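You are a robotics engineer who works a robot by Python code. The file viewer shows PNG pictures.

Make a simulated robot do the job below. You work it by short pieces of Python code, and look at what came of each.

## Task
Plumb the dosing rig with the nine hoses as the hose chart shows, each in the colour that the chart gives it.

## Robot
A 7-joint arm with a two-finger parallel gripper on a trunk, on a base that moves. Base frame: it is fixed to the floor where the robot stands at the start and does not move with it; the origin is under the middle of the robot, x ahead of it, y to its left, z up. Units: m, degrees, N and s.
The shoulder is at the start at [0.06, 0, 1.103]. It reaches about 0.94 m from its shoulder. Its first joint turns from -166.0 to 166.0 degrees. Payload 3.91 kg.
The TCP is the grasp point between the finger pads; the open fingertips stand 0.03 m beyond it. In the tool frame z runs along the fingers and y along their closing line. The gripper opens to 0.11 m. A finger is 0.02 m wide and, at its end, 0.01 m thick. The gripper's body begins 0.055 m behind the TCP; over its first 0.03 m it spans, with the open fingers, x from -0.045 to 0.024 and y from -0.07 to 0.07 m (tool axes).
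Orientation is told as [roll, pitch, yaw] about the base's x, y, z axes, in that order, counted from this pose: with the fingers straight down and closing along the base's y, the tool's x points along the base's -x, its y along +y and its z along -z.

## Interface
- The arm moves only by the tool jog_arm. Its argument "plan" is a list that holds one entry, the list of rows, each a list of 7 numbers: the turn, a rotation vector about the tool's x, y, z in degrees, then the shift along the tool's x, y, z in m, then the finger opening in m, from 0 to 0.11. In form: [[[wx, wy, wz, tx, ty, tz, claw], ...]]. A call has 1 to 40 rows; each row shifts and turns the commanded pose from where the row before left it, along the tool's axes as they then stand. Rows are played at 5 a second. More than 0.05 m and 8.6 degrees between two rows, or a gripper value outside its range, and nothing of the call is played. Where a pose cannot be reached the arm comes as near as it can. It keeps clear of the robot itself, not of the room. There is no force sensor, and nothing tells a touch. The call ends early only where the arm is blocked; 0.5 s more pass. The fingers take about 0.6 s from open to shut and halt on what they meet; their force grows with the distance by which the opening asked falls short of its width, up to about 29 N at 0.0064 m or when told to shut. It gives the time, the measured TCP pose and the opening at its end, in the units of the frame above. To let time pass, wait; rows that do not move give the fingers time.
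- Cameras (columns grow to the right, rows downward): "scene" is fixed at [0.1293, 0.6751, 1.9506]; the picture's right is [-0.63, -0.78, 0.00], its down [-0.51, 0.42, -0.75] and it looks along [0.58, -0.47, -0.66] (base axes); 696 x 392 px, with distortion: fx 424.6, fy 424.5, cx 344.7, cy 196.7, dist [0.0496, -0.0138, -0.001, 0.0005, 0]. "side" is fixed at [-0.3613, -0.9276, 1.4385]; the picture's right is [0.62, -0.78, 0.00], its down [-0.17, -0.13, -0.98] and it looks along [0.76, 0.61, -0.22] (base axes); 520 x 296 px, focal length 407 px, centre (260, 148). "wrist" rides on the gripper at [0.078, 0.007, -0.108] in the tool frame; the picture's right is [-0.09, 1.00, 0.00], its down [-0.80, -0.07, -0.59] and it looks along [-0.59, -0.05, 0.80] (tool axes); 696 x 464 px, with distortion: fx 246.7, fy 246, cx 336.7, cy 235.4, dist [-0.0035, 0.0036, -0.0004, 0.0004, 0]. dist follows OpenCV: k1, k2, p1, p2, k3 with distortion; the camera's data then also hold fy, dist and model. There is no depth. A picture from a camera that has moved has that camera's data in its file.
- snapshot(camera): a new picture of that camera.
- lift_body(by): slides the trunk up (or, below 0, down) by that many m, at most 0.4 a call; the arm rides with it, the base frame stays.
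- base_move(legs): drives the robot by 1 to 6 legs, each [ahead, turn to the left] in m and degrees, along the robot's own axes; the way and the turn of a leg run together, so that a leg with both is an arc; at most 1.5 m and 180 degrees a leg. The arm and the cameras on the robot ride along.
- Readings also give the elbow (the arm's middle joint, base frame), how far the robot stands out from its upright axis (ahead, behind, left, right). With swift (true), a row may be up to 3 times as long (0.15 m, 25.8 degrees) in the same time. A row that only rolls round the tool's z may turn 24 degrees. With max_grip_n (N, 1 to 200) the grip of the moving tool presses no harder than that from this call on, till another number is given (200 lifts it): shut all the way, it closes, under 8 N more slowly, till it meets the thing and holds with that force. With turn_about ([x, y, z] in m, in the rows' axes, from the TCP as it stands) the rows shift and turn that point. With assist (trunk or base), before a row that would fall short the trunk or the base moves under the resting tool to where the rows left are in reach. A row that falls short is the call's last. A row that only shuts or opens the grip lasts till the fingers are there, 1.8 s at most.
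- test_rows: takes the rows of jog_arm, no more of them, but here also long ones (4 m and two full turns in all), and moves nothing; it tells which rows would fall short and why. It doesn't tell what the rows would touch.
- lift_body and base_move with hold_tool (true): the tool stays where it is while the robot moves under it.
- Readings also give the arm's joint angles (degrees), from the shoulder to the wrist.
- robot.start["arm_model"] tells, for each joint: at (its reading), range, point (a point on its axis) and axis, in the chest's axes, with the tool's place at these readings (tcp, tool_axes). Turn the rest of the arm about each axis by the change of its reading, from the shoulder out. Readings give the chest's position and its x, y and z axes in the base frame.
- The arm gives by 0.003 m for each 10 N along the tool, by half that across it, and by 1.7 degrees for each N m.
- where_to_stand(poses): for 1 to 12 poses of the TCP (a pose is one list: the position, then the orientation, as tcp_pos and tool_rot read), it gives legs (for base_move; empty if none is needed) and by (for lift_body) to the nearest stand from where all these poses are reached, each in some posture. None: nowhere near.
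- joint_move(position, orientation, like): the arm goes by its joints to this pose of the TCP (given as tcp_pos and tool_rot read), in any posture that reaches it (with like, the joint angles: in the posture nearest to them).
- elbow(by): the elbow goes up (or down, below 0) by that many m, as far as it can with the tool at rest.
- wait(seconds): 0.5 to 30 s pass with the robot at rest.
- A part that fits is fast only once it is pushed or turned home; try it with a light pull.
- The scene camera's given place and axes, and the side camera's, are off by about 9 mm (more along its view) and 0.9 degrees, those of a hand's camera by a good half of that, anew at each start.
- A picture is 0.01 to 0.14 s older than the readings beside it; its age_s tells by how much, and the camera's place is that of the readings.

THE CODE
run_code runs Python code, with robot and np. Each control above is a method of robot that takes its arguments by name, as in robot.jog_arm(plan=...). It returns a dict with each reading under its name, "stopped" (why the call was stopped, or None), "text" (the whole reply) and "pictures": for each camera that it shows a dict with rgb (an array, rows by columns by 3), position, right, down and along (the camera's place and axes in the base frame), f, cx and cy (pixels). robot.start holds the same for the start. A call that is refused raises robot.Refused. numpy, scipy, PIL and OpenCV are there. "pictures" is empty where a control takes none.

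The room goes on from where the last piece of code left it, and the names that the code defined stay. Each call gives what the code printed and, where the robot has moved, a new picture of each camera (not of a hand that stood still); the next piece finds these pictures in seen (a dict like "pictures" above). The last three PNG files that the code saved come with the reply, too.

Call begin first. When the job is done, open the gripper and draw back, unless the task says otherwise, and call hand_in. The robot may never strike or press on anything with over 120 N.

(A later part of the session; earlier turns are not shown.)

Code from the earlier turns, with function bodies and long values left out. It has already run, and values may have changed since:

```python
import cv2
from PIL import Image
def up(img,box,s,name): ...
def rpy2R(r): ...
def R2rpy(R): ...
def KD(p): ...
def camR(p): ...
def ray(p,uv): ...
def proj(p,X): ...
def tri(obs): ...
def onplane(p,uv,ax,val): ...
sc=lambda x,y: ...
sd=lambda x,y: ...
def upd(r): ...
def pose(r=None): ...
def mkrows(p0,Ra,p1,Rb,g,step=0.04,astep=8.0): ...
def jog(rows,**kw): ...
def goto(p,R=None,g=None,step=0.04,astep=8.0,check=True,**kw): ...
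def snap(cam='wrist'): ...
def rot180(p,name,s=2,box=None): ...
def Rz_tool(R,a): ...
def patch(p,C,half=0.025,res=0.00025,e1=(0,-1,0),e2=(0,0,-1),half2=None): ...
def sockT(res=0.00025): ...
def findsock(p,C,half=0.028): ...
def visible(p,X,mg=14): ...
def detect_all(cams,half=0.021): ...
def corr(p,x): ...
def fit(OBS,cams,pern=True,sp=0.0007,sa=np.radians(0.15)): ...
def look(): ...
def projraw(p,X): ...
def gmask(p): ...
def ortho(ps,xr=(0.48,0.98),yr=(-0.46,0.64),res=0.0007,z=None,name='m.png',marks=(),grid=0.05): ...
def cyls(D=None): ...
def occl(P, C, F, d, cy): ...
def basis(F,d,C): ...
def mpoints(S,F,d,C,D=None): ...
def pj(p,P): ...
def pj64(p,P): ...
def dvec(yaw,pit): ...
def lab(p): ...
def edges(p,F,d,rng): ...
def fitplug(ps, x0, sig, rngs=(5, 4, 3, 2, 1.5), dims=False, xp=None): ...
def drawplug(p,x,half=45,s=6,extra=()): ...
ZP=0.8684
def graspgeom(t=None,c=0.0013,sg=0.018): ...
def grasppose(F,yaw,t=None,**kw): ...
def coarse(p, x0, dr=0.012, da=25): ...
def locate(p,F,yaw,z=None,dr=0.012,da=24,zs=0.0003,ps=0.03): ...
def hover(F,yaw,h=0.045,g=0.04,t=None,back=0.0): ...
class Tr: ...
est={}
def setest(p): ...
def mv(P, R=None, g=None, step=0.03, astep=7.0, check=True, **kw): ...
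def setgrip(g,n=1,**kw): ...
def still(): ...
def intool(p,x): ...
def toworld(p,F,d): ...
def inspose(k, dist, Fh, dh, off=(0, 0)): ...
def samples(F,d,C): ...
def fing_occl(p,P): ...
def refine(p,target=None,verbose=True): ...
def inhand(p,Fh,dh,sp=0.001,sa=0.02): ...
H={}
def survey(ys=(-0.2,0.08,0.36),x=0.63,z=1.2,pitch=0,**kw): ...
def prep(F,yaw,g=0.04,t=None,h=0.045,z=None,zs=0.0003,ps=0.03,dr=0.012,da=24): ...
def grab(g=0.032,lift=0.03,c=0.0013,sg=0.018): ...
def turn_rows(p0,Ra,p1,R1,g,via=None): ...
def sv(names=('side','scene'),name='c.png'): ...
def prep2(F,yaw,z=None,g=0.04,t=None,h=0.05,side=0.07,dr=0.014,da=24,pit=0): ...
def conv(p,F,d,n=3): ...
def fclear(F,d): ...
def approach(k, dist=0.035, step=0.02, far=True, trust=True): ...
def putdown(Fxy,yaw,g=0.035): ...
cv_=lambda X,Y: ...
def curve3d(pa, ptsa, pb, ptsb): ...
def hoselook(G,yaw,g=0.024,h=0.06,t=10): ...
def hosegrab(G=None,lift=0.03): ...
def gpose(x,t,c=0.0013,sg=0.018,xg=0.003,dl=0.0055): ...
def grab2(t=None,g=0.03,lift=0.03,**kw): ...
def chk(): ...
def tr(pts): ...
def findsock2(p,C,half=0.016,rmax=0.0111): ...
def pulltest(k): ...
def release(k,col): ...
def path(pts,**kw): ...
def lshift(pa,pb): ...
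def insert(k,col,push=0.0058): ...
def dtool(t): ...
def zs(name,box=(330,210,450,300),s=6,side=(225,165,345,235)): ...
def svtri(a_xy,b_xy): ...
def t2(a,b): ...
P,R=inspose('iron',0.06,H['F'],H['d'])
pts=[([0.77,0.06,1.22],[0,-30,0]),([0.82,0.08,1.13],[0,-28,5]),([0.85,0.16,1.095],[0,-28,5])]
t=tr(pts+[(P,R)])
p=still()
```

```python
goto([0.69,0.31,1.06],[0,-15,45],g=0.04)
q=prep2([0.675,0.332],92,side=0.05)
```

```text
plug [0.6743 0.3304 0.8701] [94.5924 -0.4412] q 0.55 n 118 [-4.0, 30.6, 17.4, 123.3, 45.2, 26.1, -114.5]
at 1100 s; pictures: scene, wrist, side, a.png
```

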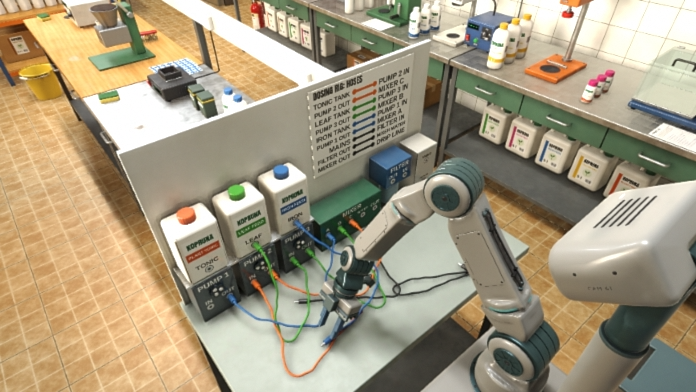

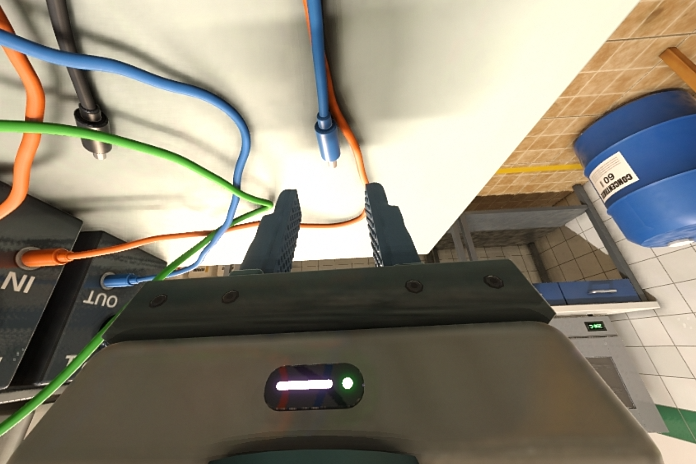

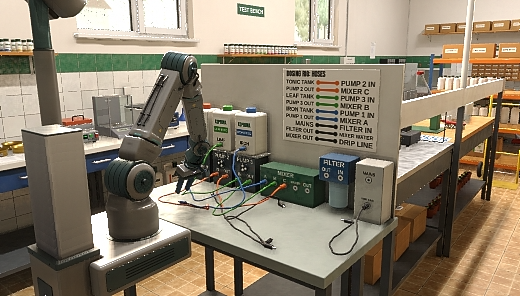

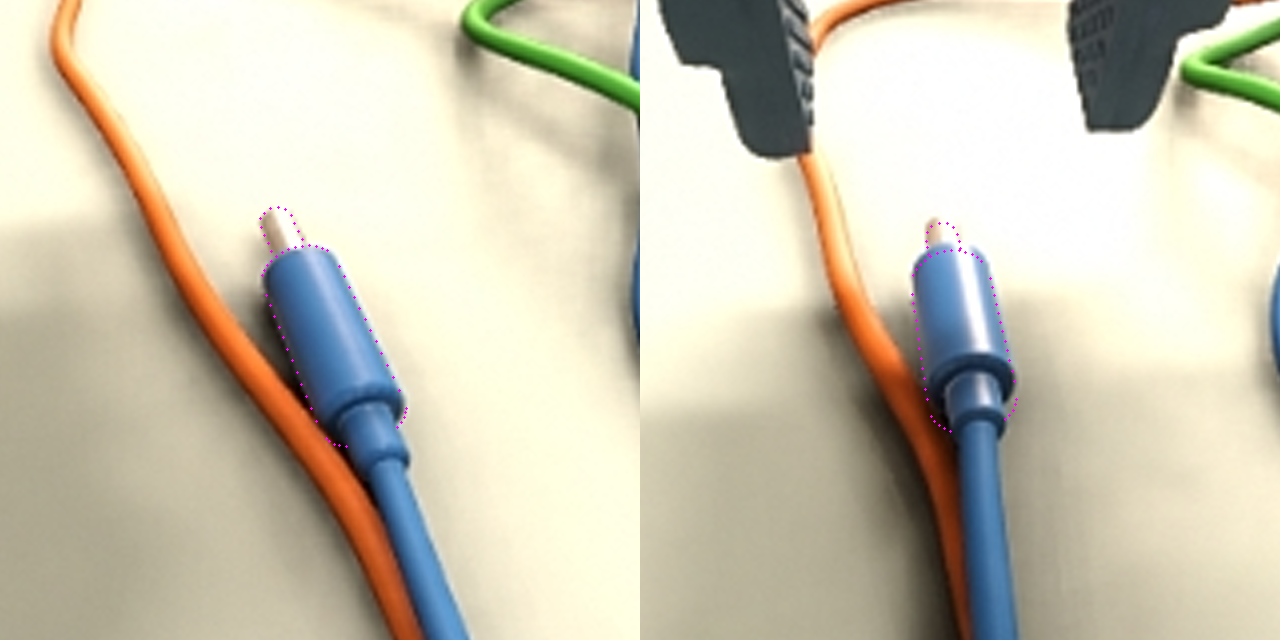

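```python
pb=H['p']
mv(est['P']+[-0.045,0.015,0.02]);pa=still()
best=None
for pit in (0,-6,-12,-18):
    for zz in (0.8685,0.871):
        x0=np.array([0.6743,0.3315,zz,np.radians(94),np.radians(pit)])
        x2,q,n=fitplug([pa,pb],x0,[.01,.01,.01,.3,.2],rngs=(4,3,2,1.5));print(x2[:3],np.degrees(x2[3:]),round(q,2))
        if best is None or q>best[1]: best=(x2,q)
xx=best[0]
Image.fromarray(np.hstack([drawplug(pa,xx,60,5),drawplug(pb,xx,60,5)])).save('a.png')
```

```text
[0.6742 0.3279 0.873 ] [94.6066  0.6082] 0.53
[0.6743 0.3288 0.8724] [93.193  -3.5329] 0.52
[0.6743 0.3288 0.8724] [93.1812 -3.5785] 0.52
[0.6743 0.3288 0.8724] [93.1947 -3.5795] 0.52
[0.6743 0.3288 0.8724] [93.1893 -3.5981] 0.51
[0.6742 0.3288 0.8724] [93.1267 -3.8939] 0.51
[0.6748 0.3288 0.871 ] [91.742 -7.012] 0.57
[0.6744 0.3291 0.8721] [93.186  -3.9923] 0.51
at 1102 s; pictures: scene, wrist, side, a.png
```

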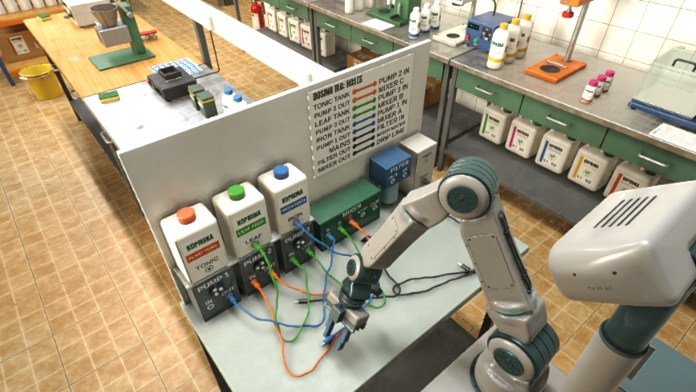

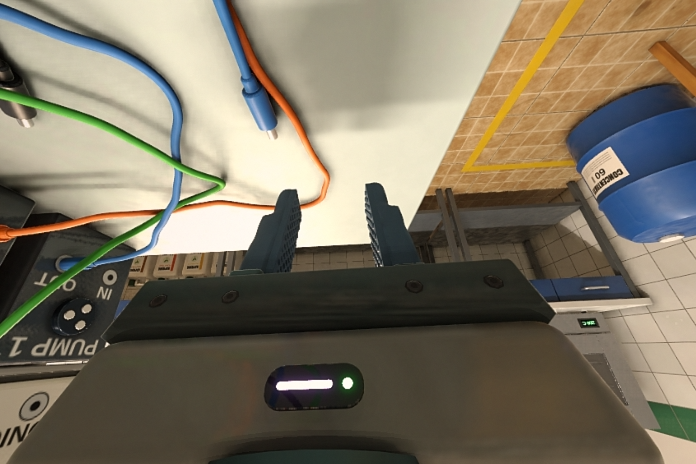

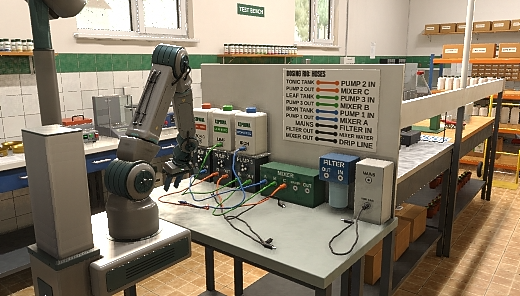

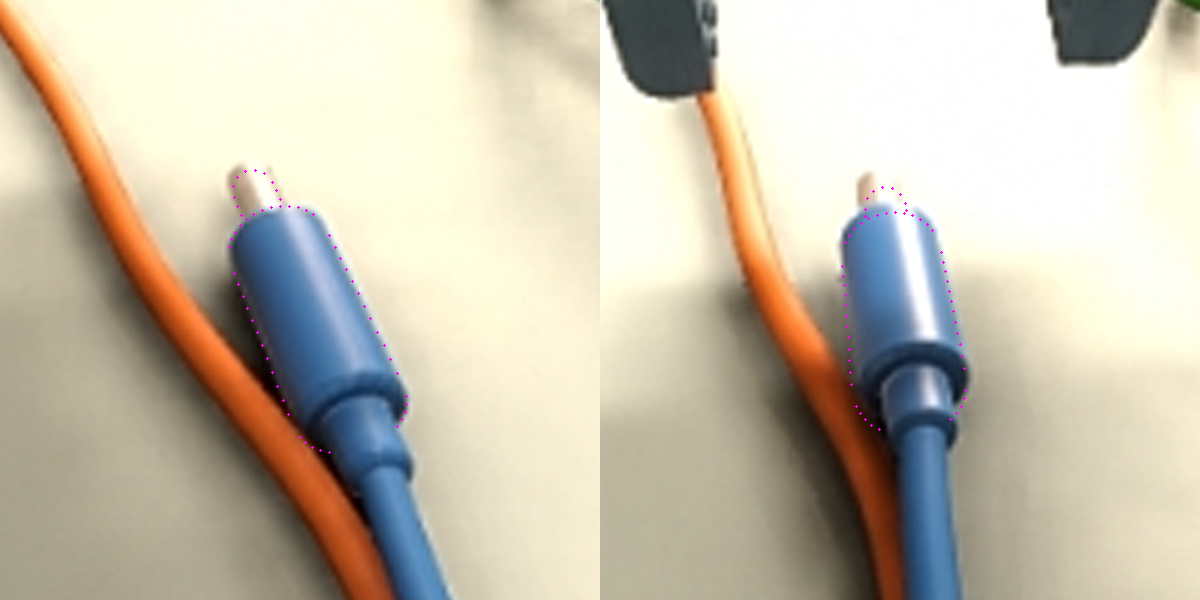

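```python
x2,q,n=fitplug([pb],np.array([0.6743,0.332,ZP,np.radians(93),0]),[.01,.01,.0003,.3,.08],rngs=(4,3,2,1.5));print(x2[:3],np.degrees(x2[3:]),q)
xx=x2.copy();D=dvec(xx[3],0);Y=np.cross([0,0,1.],D)
P,R=grasppose([xx[0],xx[1],ZP],np.degrees(xx[3]),28)
setest(pa)
mv(P+0.046*D-0.017*Y+[0,0,0.04],R,g=0.036);p=still();setest(p)
mv(P+0.046*D-0.017*Y+[0,0,0.001],step=0.01)
mv(P+0.046*D+0.018*Y+[0,0,0.001],step=0.006);p1=still()
mv(P+0.040*D+0.0*Y+[0,0,0.001],step=0.008);p2=still()
Image.fromarray(np.hstack([cv2.resize(p['rgb'][0:280,200:480],None,fx=2.8,fy=2.8,interpolation=cv2.INTER_CUBIC)[::-1,::-1] for p in (p1,p2)])).save('b.png');sv()
```

```text
[0.6744 0.3347 0.8683] [94.6066 -0.1355] 0.7045349478721619
at 1108 s; pictures: scene, wrist, side, b.png, c.png
```

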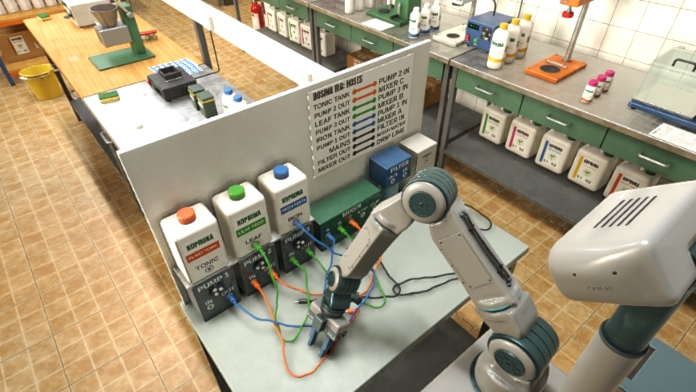

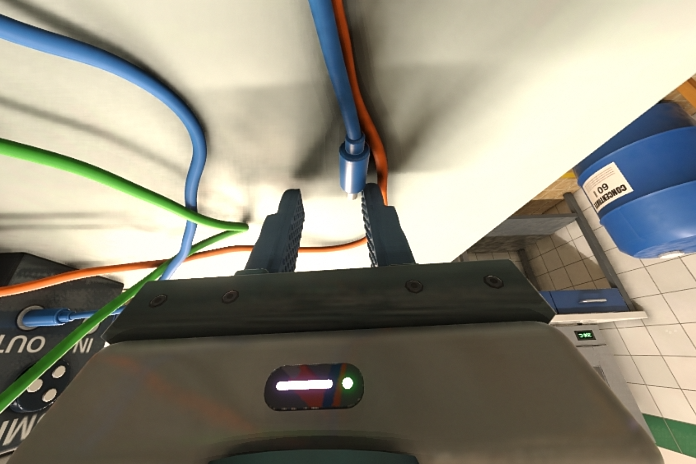

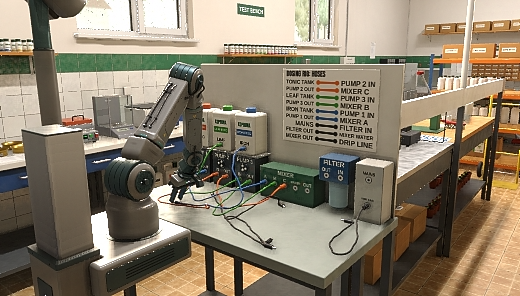

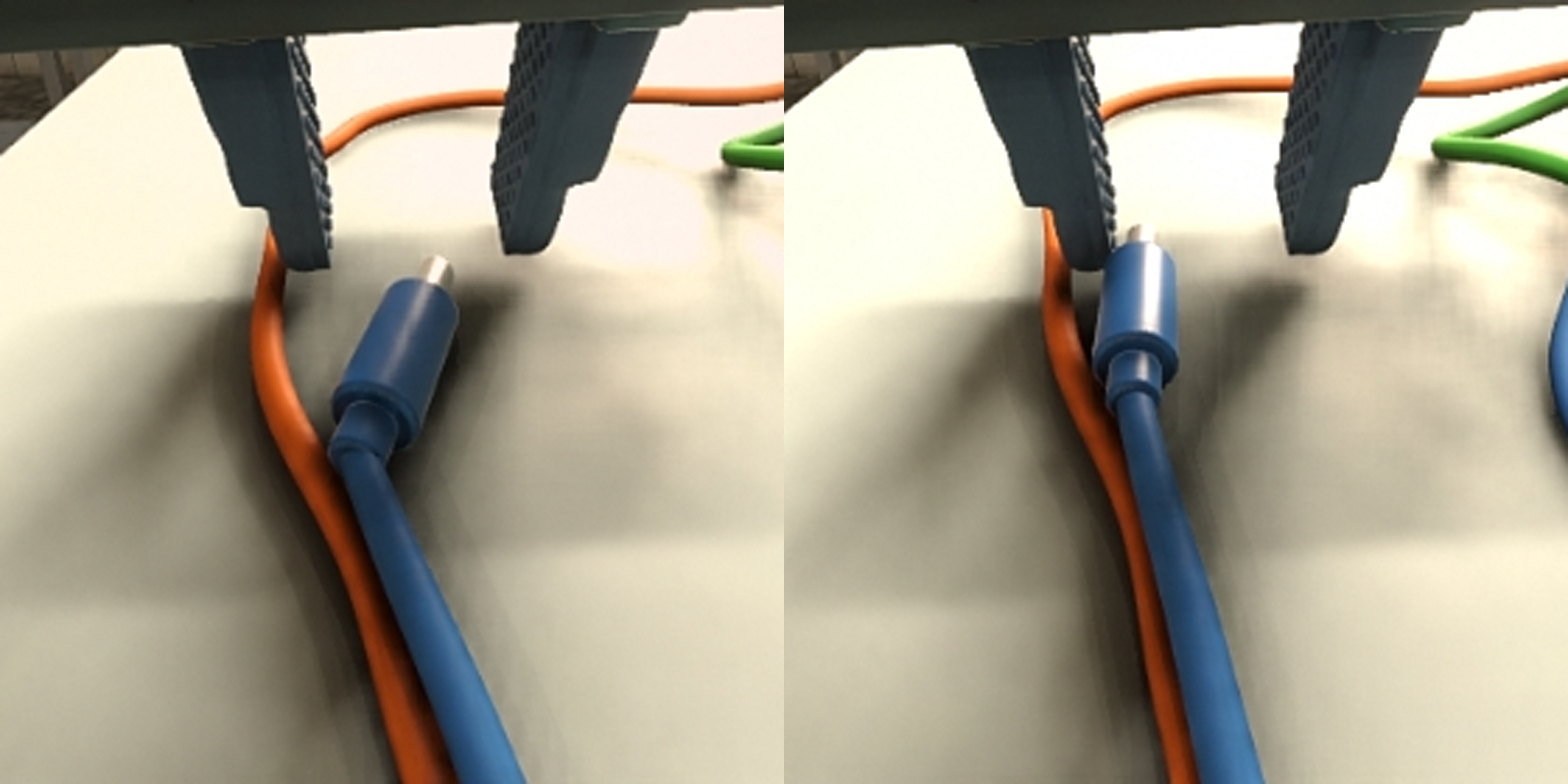

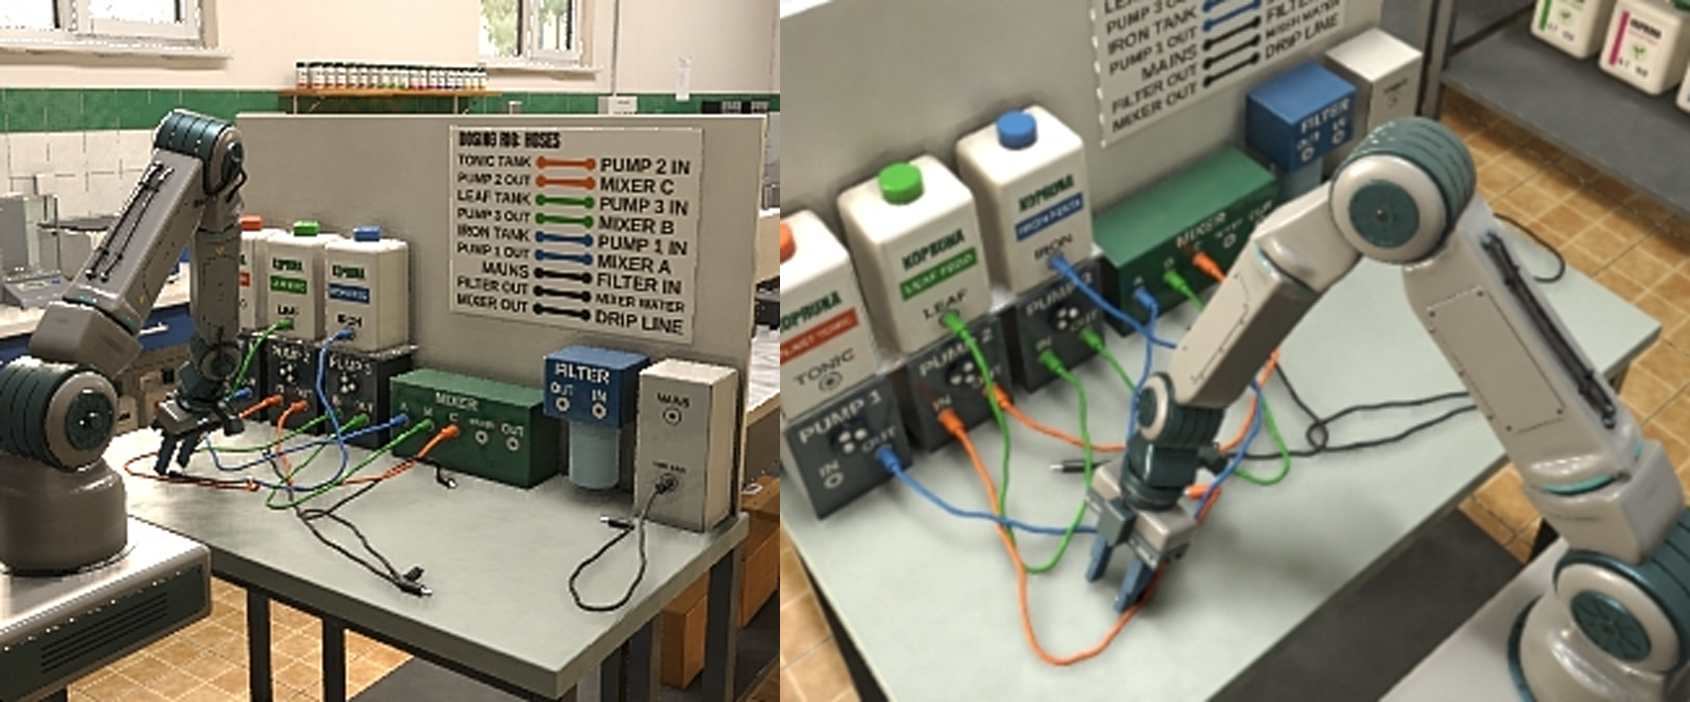

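```python
def fitnow(x0,dr=0.008,da=16):
    p=still();x1=coarse(p,x0,dr,da);x,q,n=fitplug([p],x1,[.01,.01,.0005,.3,.05],rngs=(3,2,1.5));F,d=intool(p,x)
    print(np.round(x[:3],4),np.round(np.degrees(x[3:]),1),'q %.2f'%q,'tool',np.round(F*1000,1),np.round(d,3));return p,x,q
pA,xA,q=fitnow(np.r_[xx[:3]+0.011*Y,xx[3],0])
mv(est['P']+0.006*Y-0.004*D,step=0.004);mv(est['P']-0.016*D,step=0.004)
pB,xB,q=fitnow(xA)
Image.fromarray(np.hstack([drawplug(pA,xA,70,5),drawplug(pB,xB,70,5)])).save('b.png')
```

```text
[0.6601 0.3396 0.8688] [91.8  0.1] q 0.45 tool [18.1 14.  19.8] [-0.883 -0.048  0.467]
[0.6595 0.3465 0.8685] [91.3 -0. ] q 0.82 tool [-5.2  7.9 31.6] [-0.88  -0.056  0.471]
at 1111 s; pictures: scene, wrist, side, b.png
```

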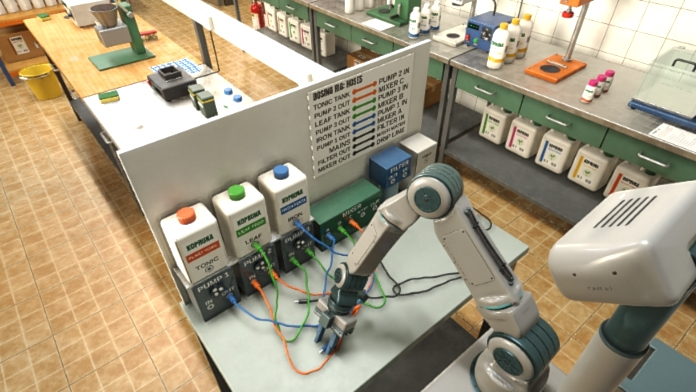

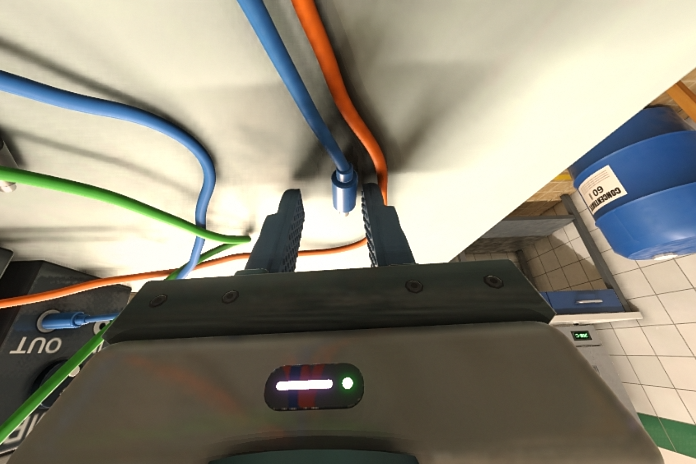

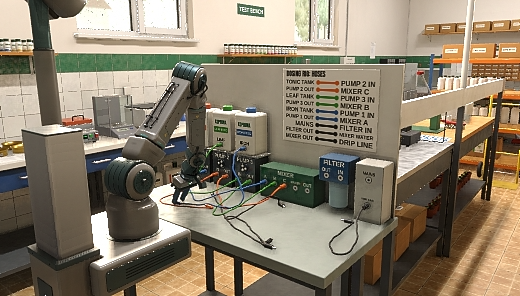

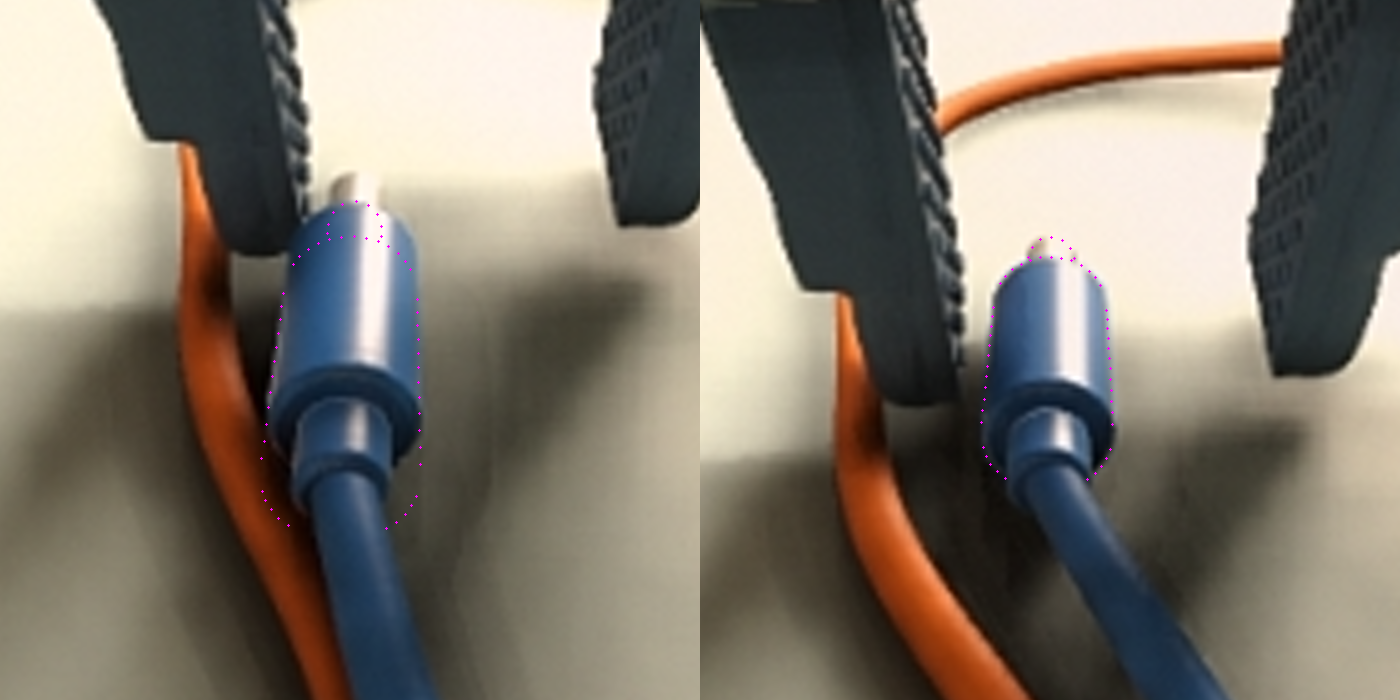

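```python
def finishgrab(p,x,t=28,lift=0.03):
    dz=p['pt'][2]-est['P'][2];setest(p);est['P'][2]-=dz/2
    P,R=grasppose([x[0],x[1],ZP],np.degrees(x[3]),t);mv(P,R,step=0.004)
    p3=still();x3,q,n=fitplug([p3],x,[.01,.01,.0008,.3,.02],rngs=(4,3,2,1.5));F0,d0=intool(p3,x3)
    print(' before closing',np.round(F0*1000,1),d0,'q %.2f'%q)
    gap=setgrip(0.0);F0[1]=0.0002;d0[1]=0;d0/=np.linalg.norm(d0)
    mv(est['P']+[0,0,lift],step=0.012)
    p4=still();Fh,dh,x4=inhand(p4,F0,d0);print(' gap',gap,p4['gap'])
    H.update(F0=F0,d0=d0,F=Fh,d=dh)
    Image.fromarray(np.hstack([drawplug(p3,x3,50,5),drawplug(p4,x4,50,5)])).save('b.png')
    return 0.0115<p4['gap']<0.0155
ok=finishgrab(pB,xB);print(ok);sv()
```

```text
before closing [-14.7   0.1  38.5] [-0.8864  0.0179  0.4626] q 0.75
 inhand [-14.8   0.3  38.4] tilt 26.7 yaw -0.0 q 0.74 n 41
 gap 0.0136 0.0136
True
at 1115 s; pictures: scene, wrist, side, b.png, c.png
```

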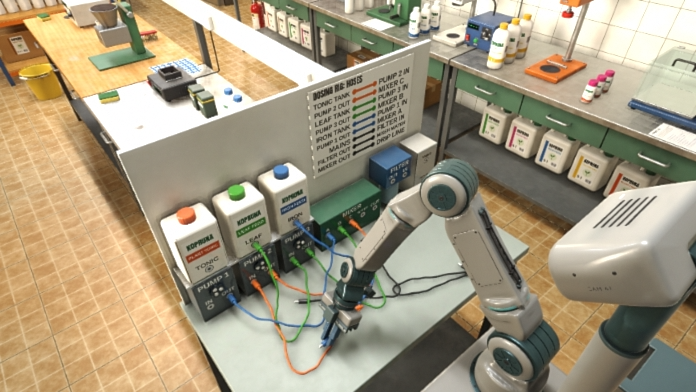

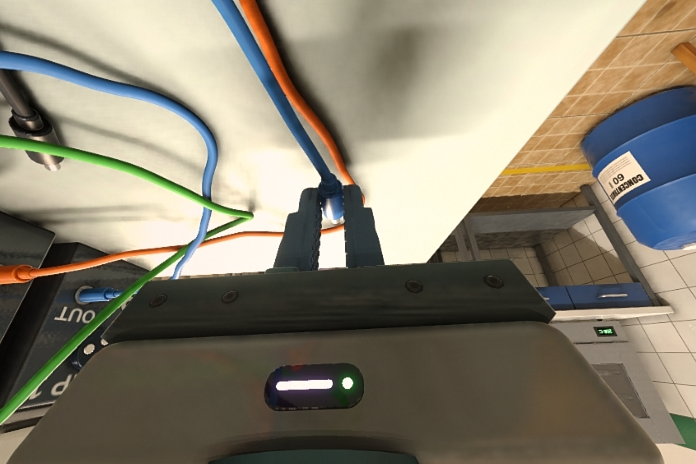

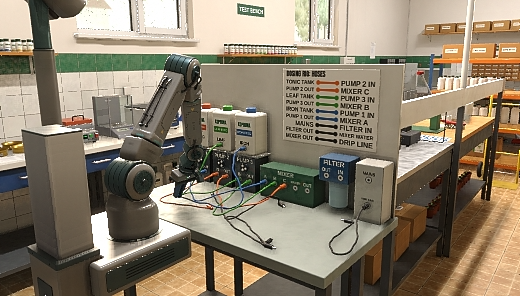

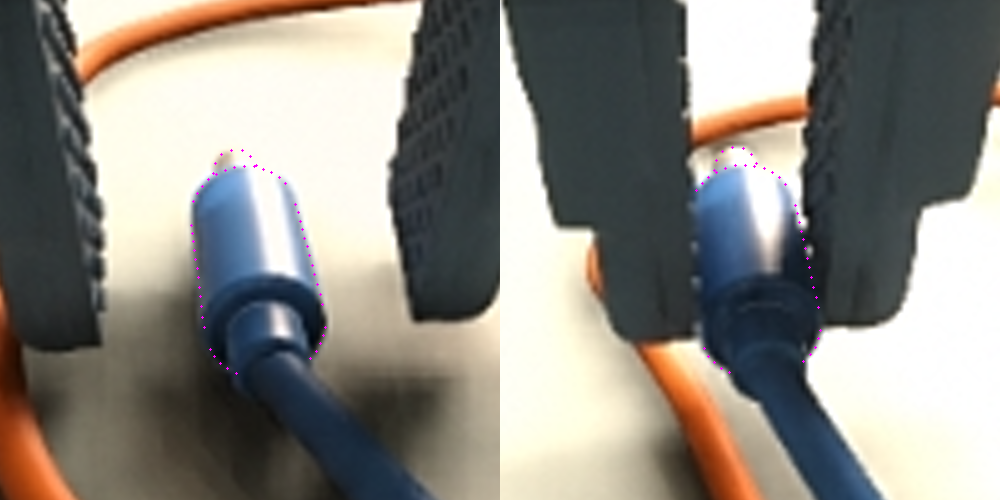

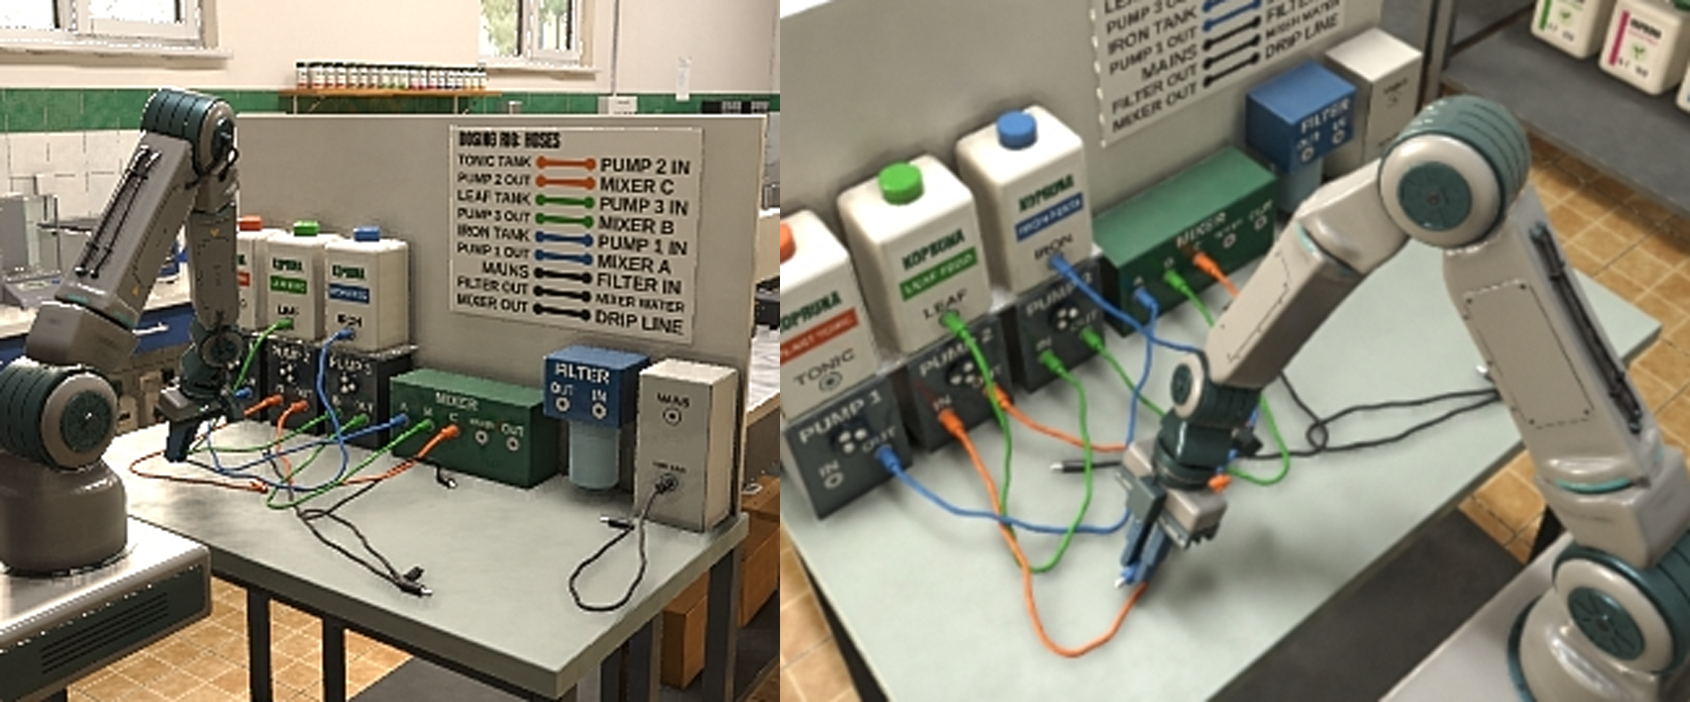

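```python
H['F']=np.array([-0.0142,0.0003,0.0375]);H['F0']=H['F'].copy()
pts=[([0.66,0.34,1.01],[0,-28,90]),([0.68,0.47,1.03],[0,-28,68]),([0.75,0.535,1.0],[0,-28,30]),([0.82,0.535,0.97],[0,-28,3])]
t=tr(pts+[inspose('p1in',0.06,H['F'],H['d']),inspose('p1in',-0.007,H['F'],H['d'])]);print(t)
if 'every row' in t:
    path(pts[:2],step=0.02);sv(name='a.png');path(pts[2:],step=0.02);approach('p1in');sv()
```

```text
every row is in reach
 conv [-13.8   0.8  36.9] tilt 27.6 yaw 1.0 q 0.77 n 40 clear 6.6
 refine [-0.6  0.4 -1.2] [0.   0.05 0.01] [('p1in', 0.03)]
 conv [-14.3   0.7  37.6] tilt 28.5 yaw 0.5 q 0.67 n 40 clear 7.4
 use [-14.2   0.7  37.4] F0 [-14.2   0.3  37.5]
at 1124 s; pictures: scene, wrist, side, a.png, b.png, c.png
```

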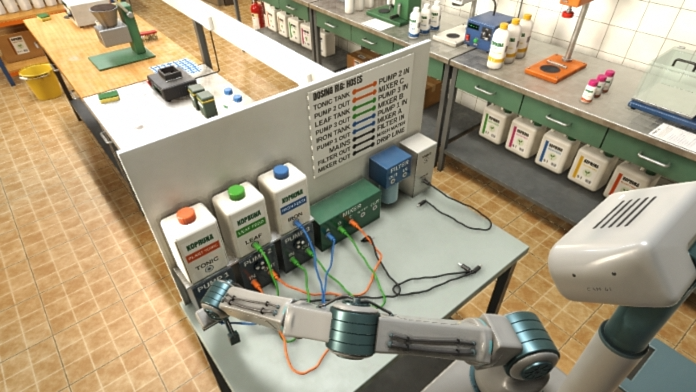

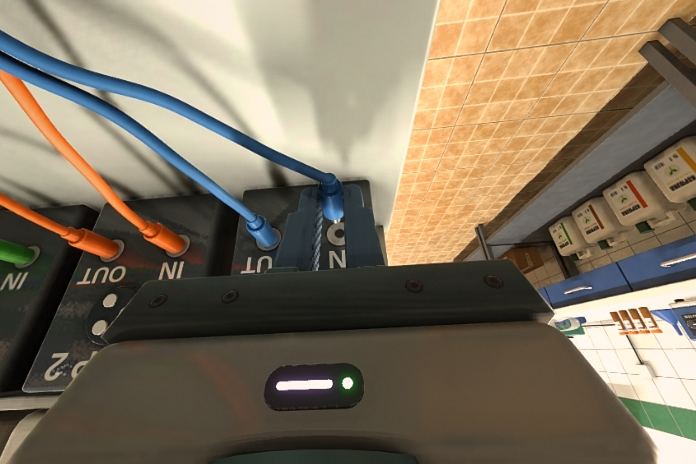

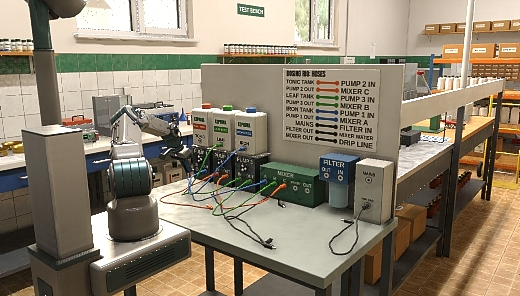

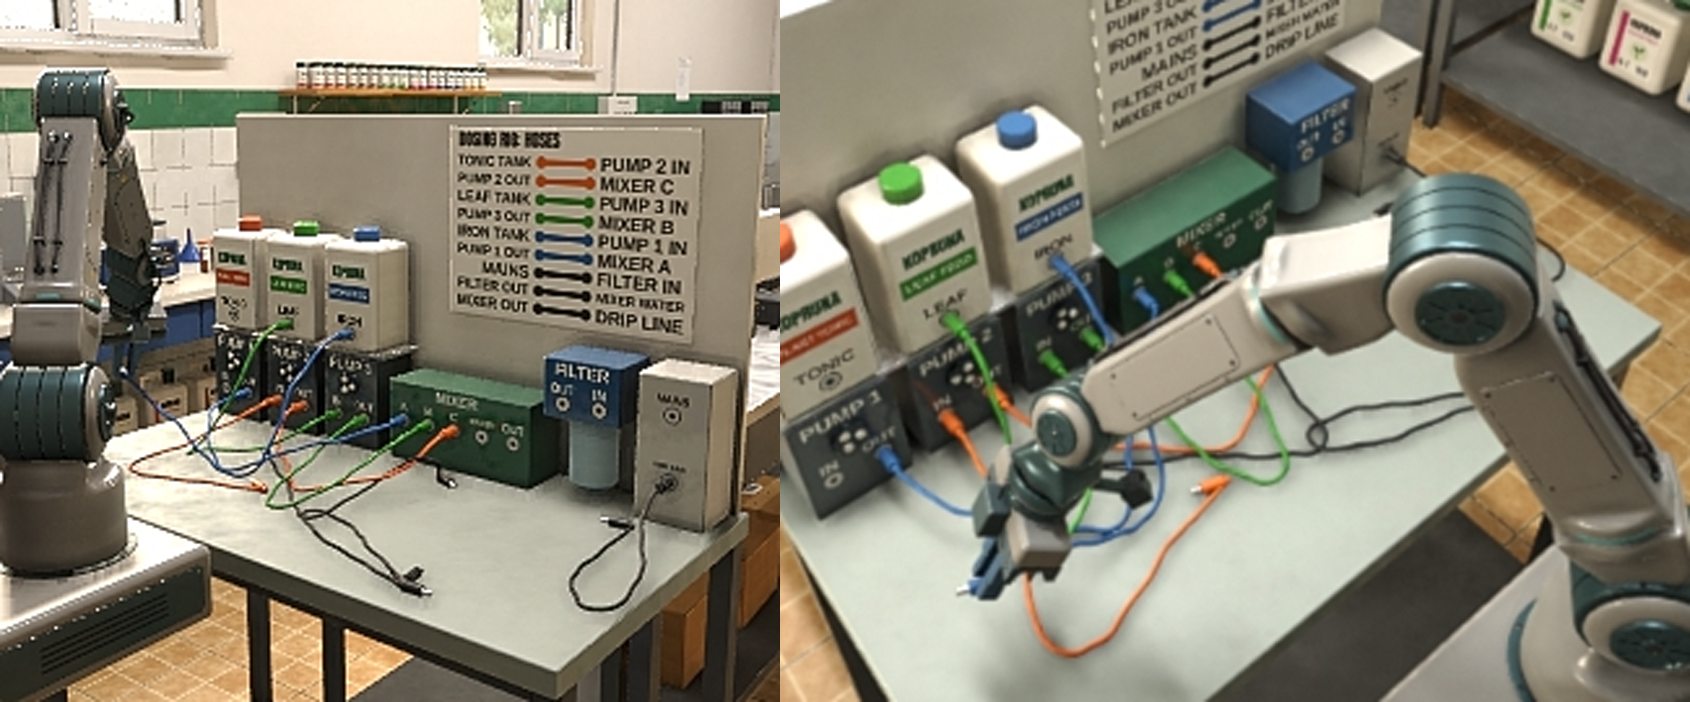

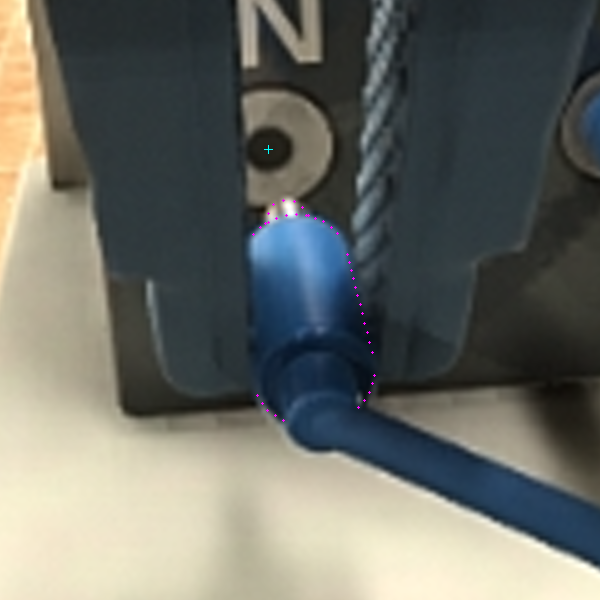

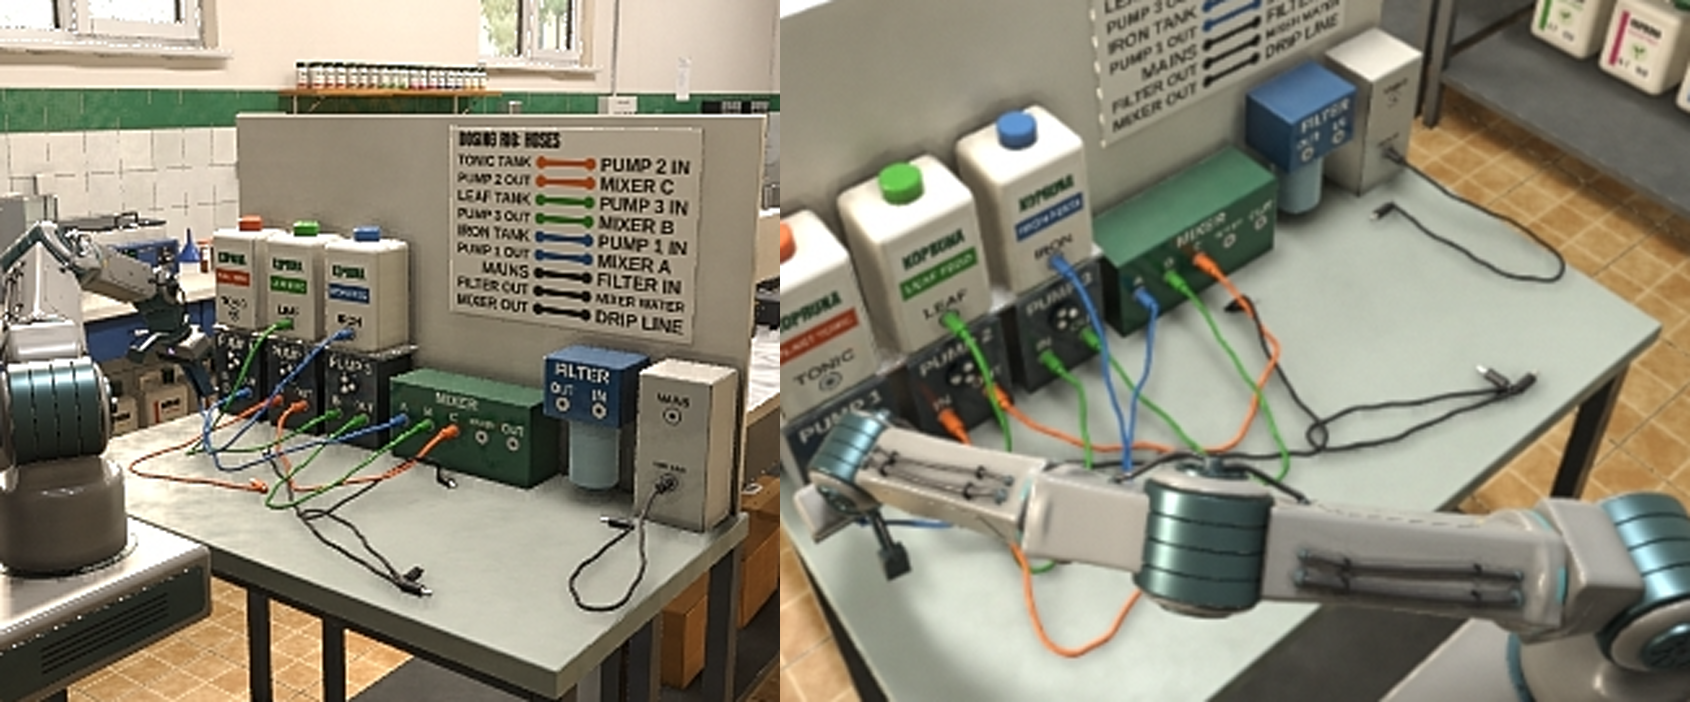

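```python
H['F1']=np.array([-0.0141,0.0005,0.0373]);H['d1']=dtool(27.7)
print(tr([inspose('p1in',-0.009,H['F1'],H['d1'])]))
ok=insert('p1in','blue')
```

```text
every row is in reach
 refine [0.1 0.6 0.2] [ 0.01 -0.01  0.01] [('p1in', 0.01)]
 inhand [-14.2   0.6  37.4] tilt 28.3 yaw 0.3 q 0.74 n 41
no sockets seen
  cmd 6.0 face [-7.7 -0.7 -0.3] [ 0.6 -1.6] q 0.60 [-0.1 -0.   0.1]
no sockets seen
  cmd -5.8 face [ 1.9 -1.2  1.4] [ 0.3 -1.5] q 0.60 [-0.  -0.1  0.1]
no sockets seen
  cmd 2.4 face [ 2.4  0.3 -0. ] [ 0.3 -0.3] q 0.62 [-0.  -0.2  0.1]
  label shift (np.float64(-0.25), np.float64(-0.25), 0.9873201251029968)
no sockets seen
  released: face [ 1.7 -0.3  0. ] [ 0.1 -3.2] q 0.84
insert p1in True
at 1134 s; pictures: scene, wrist, side, c.png
```

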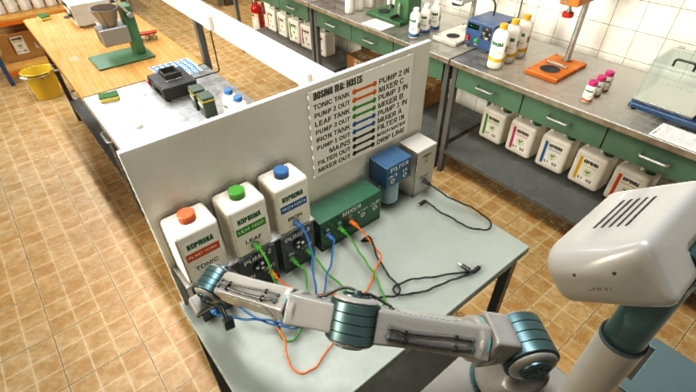

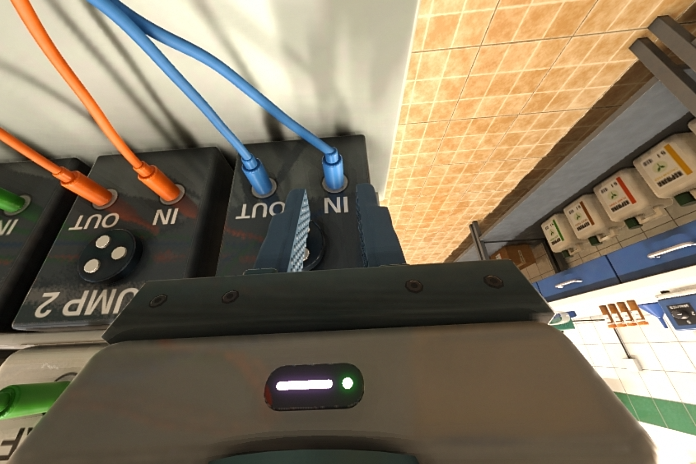

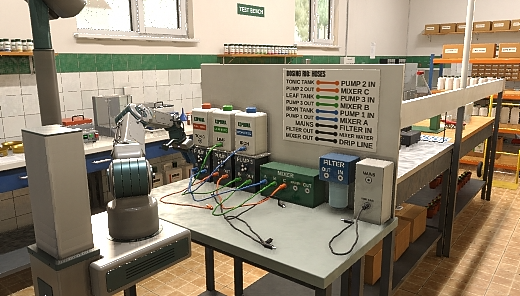

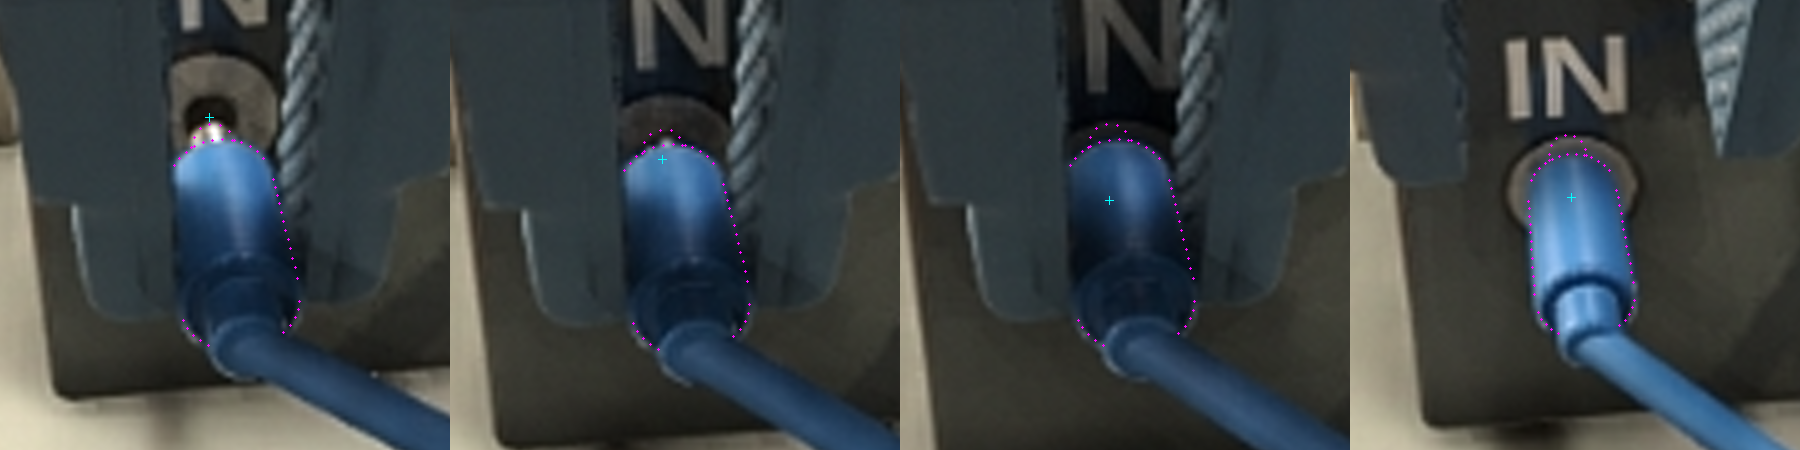

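```python
mv([0.80,0.52,1.06],step=0.025);mv([0.72,0.46,1.17],[0,-5,0],step=0.03,g=0.11)
ps=survey(x=0.66,ys=(0.08,0.36))
```

```text
at 1143 s; pictures: scene, wrist, side, m.png
```

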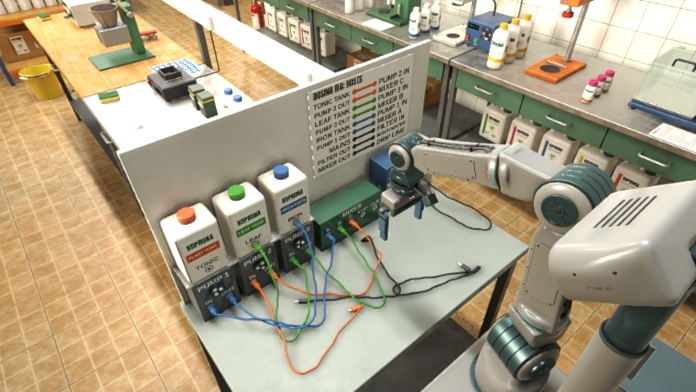

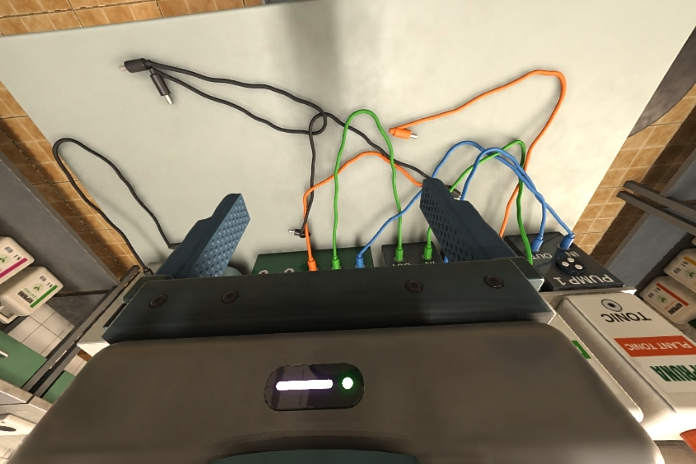

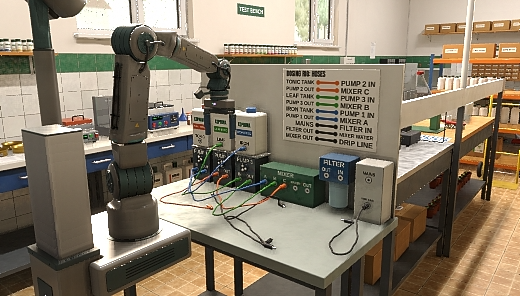

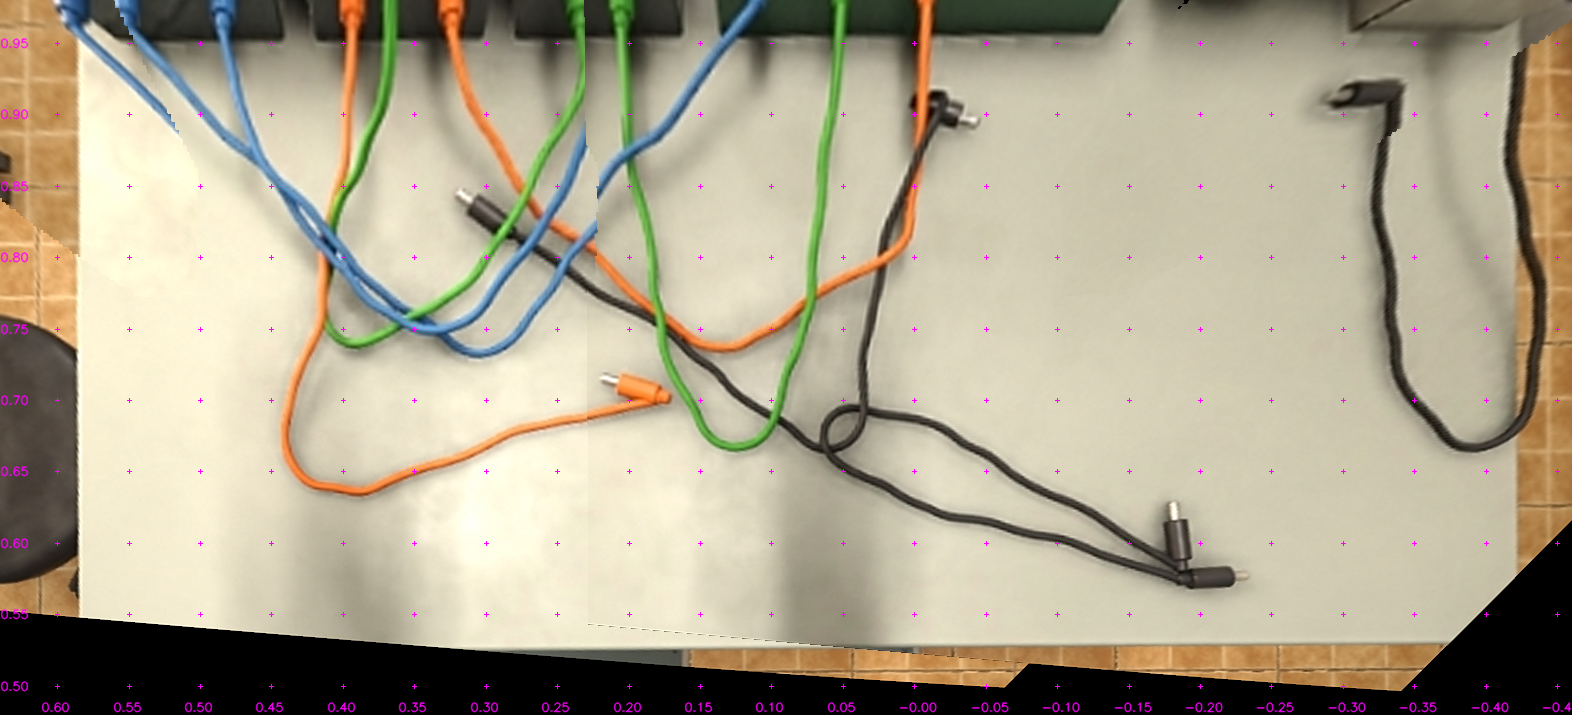

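```python
goto([0.67,0.24,1.12],[0,-5,-40],g=0.02)
goto([0.68,0.26,1.06],[0,-10,-77])
hoselook([0.683,0.262,0.864],-77,g=0.018)
```

```text
pose err [-0.0014 -0.0021  0.0019] 0.3162277298936439
pose err [0.001  0.0028 0.0015] 0.28807163481290116
at 1149 s; pictures: scene, wrist, side, a.png
```

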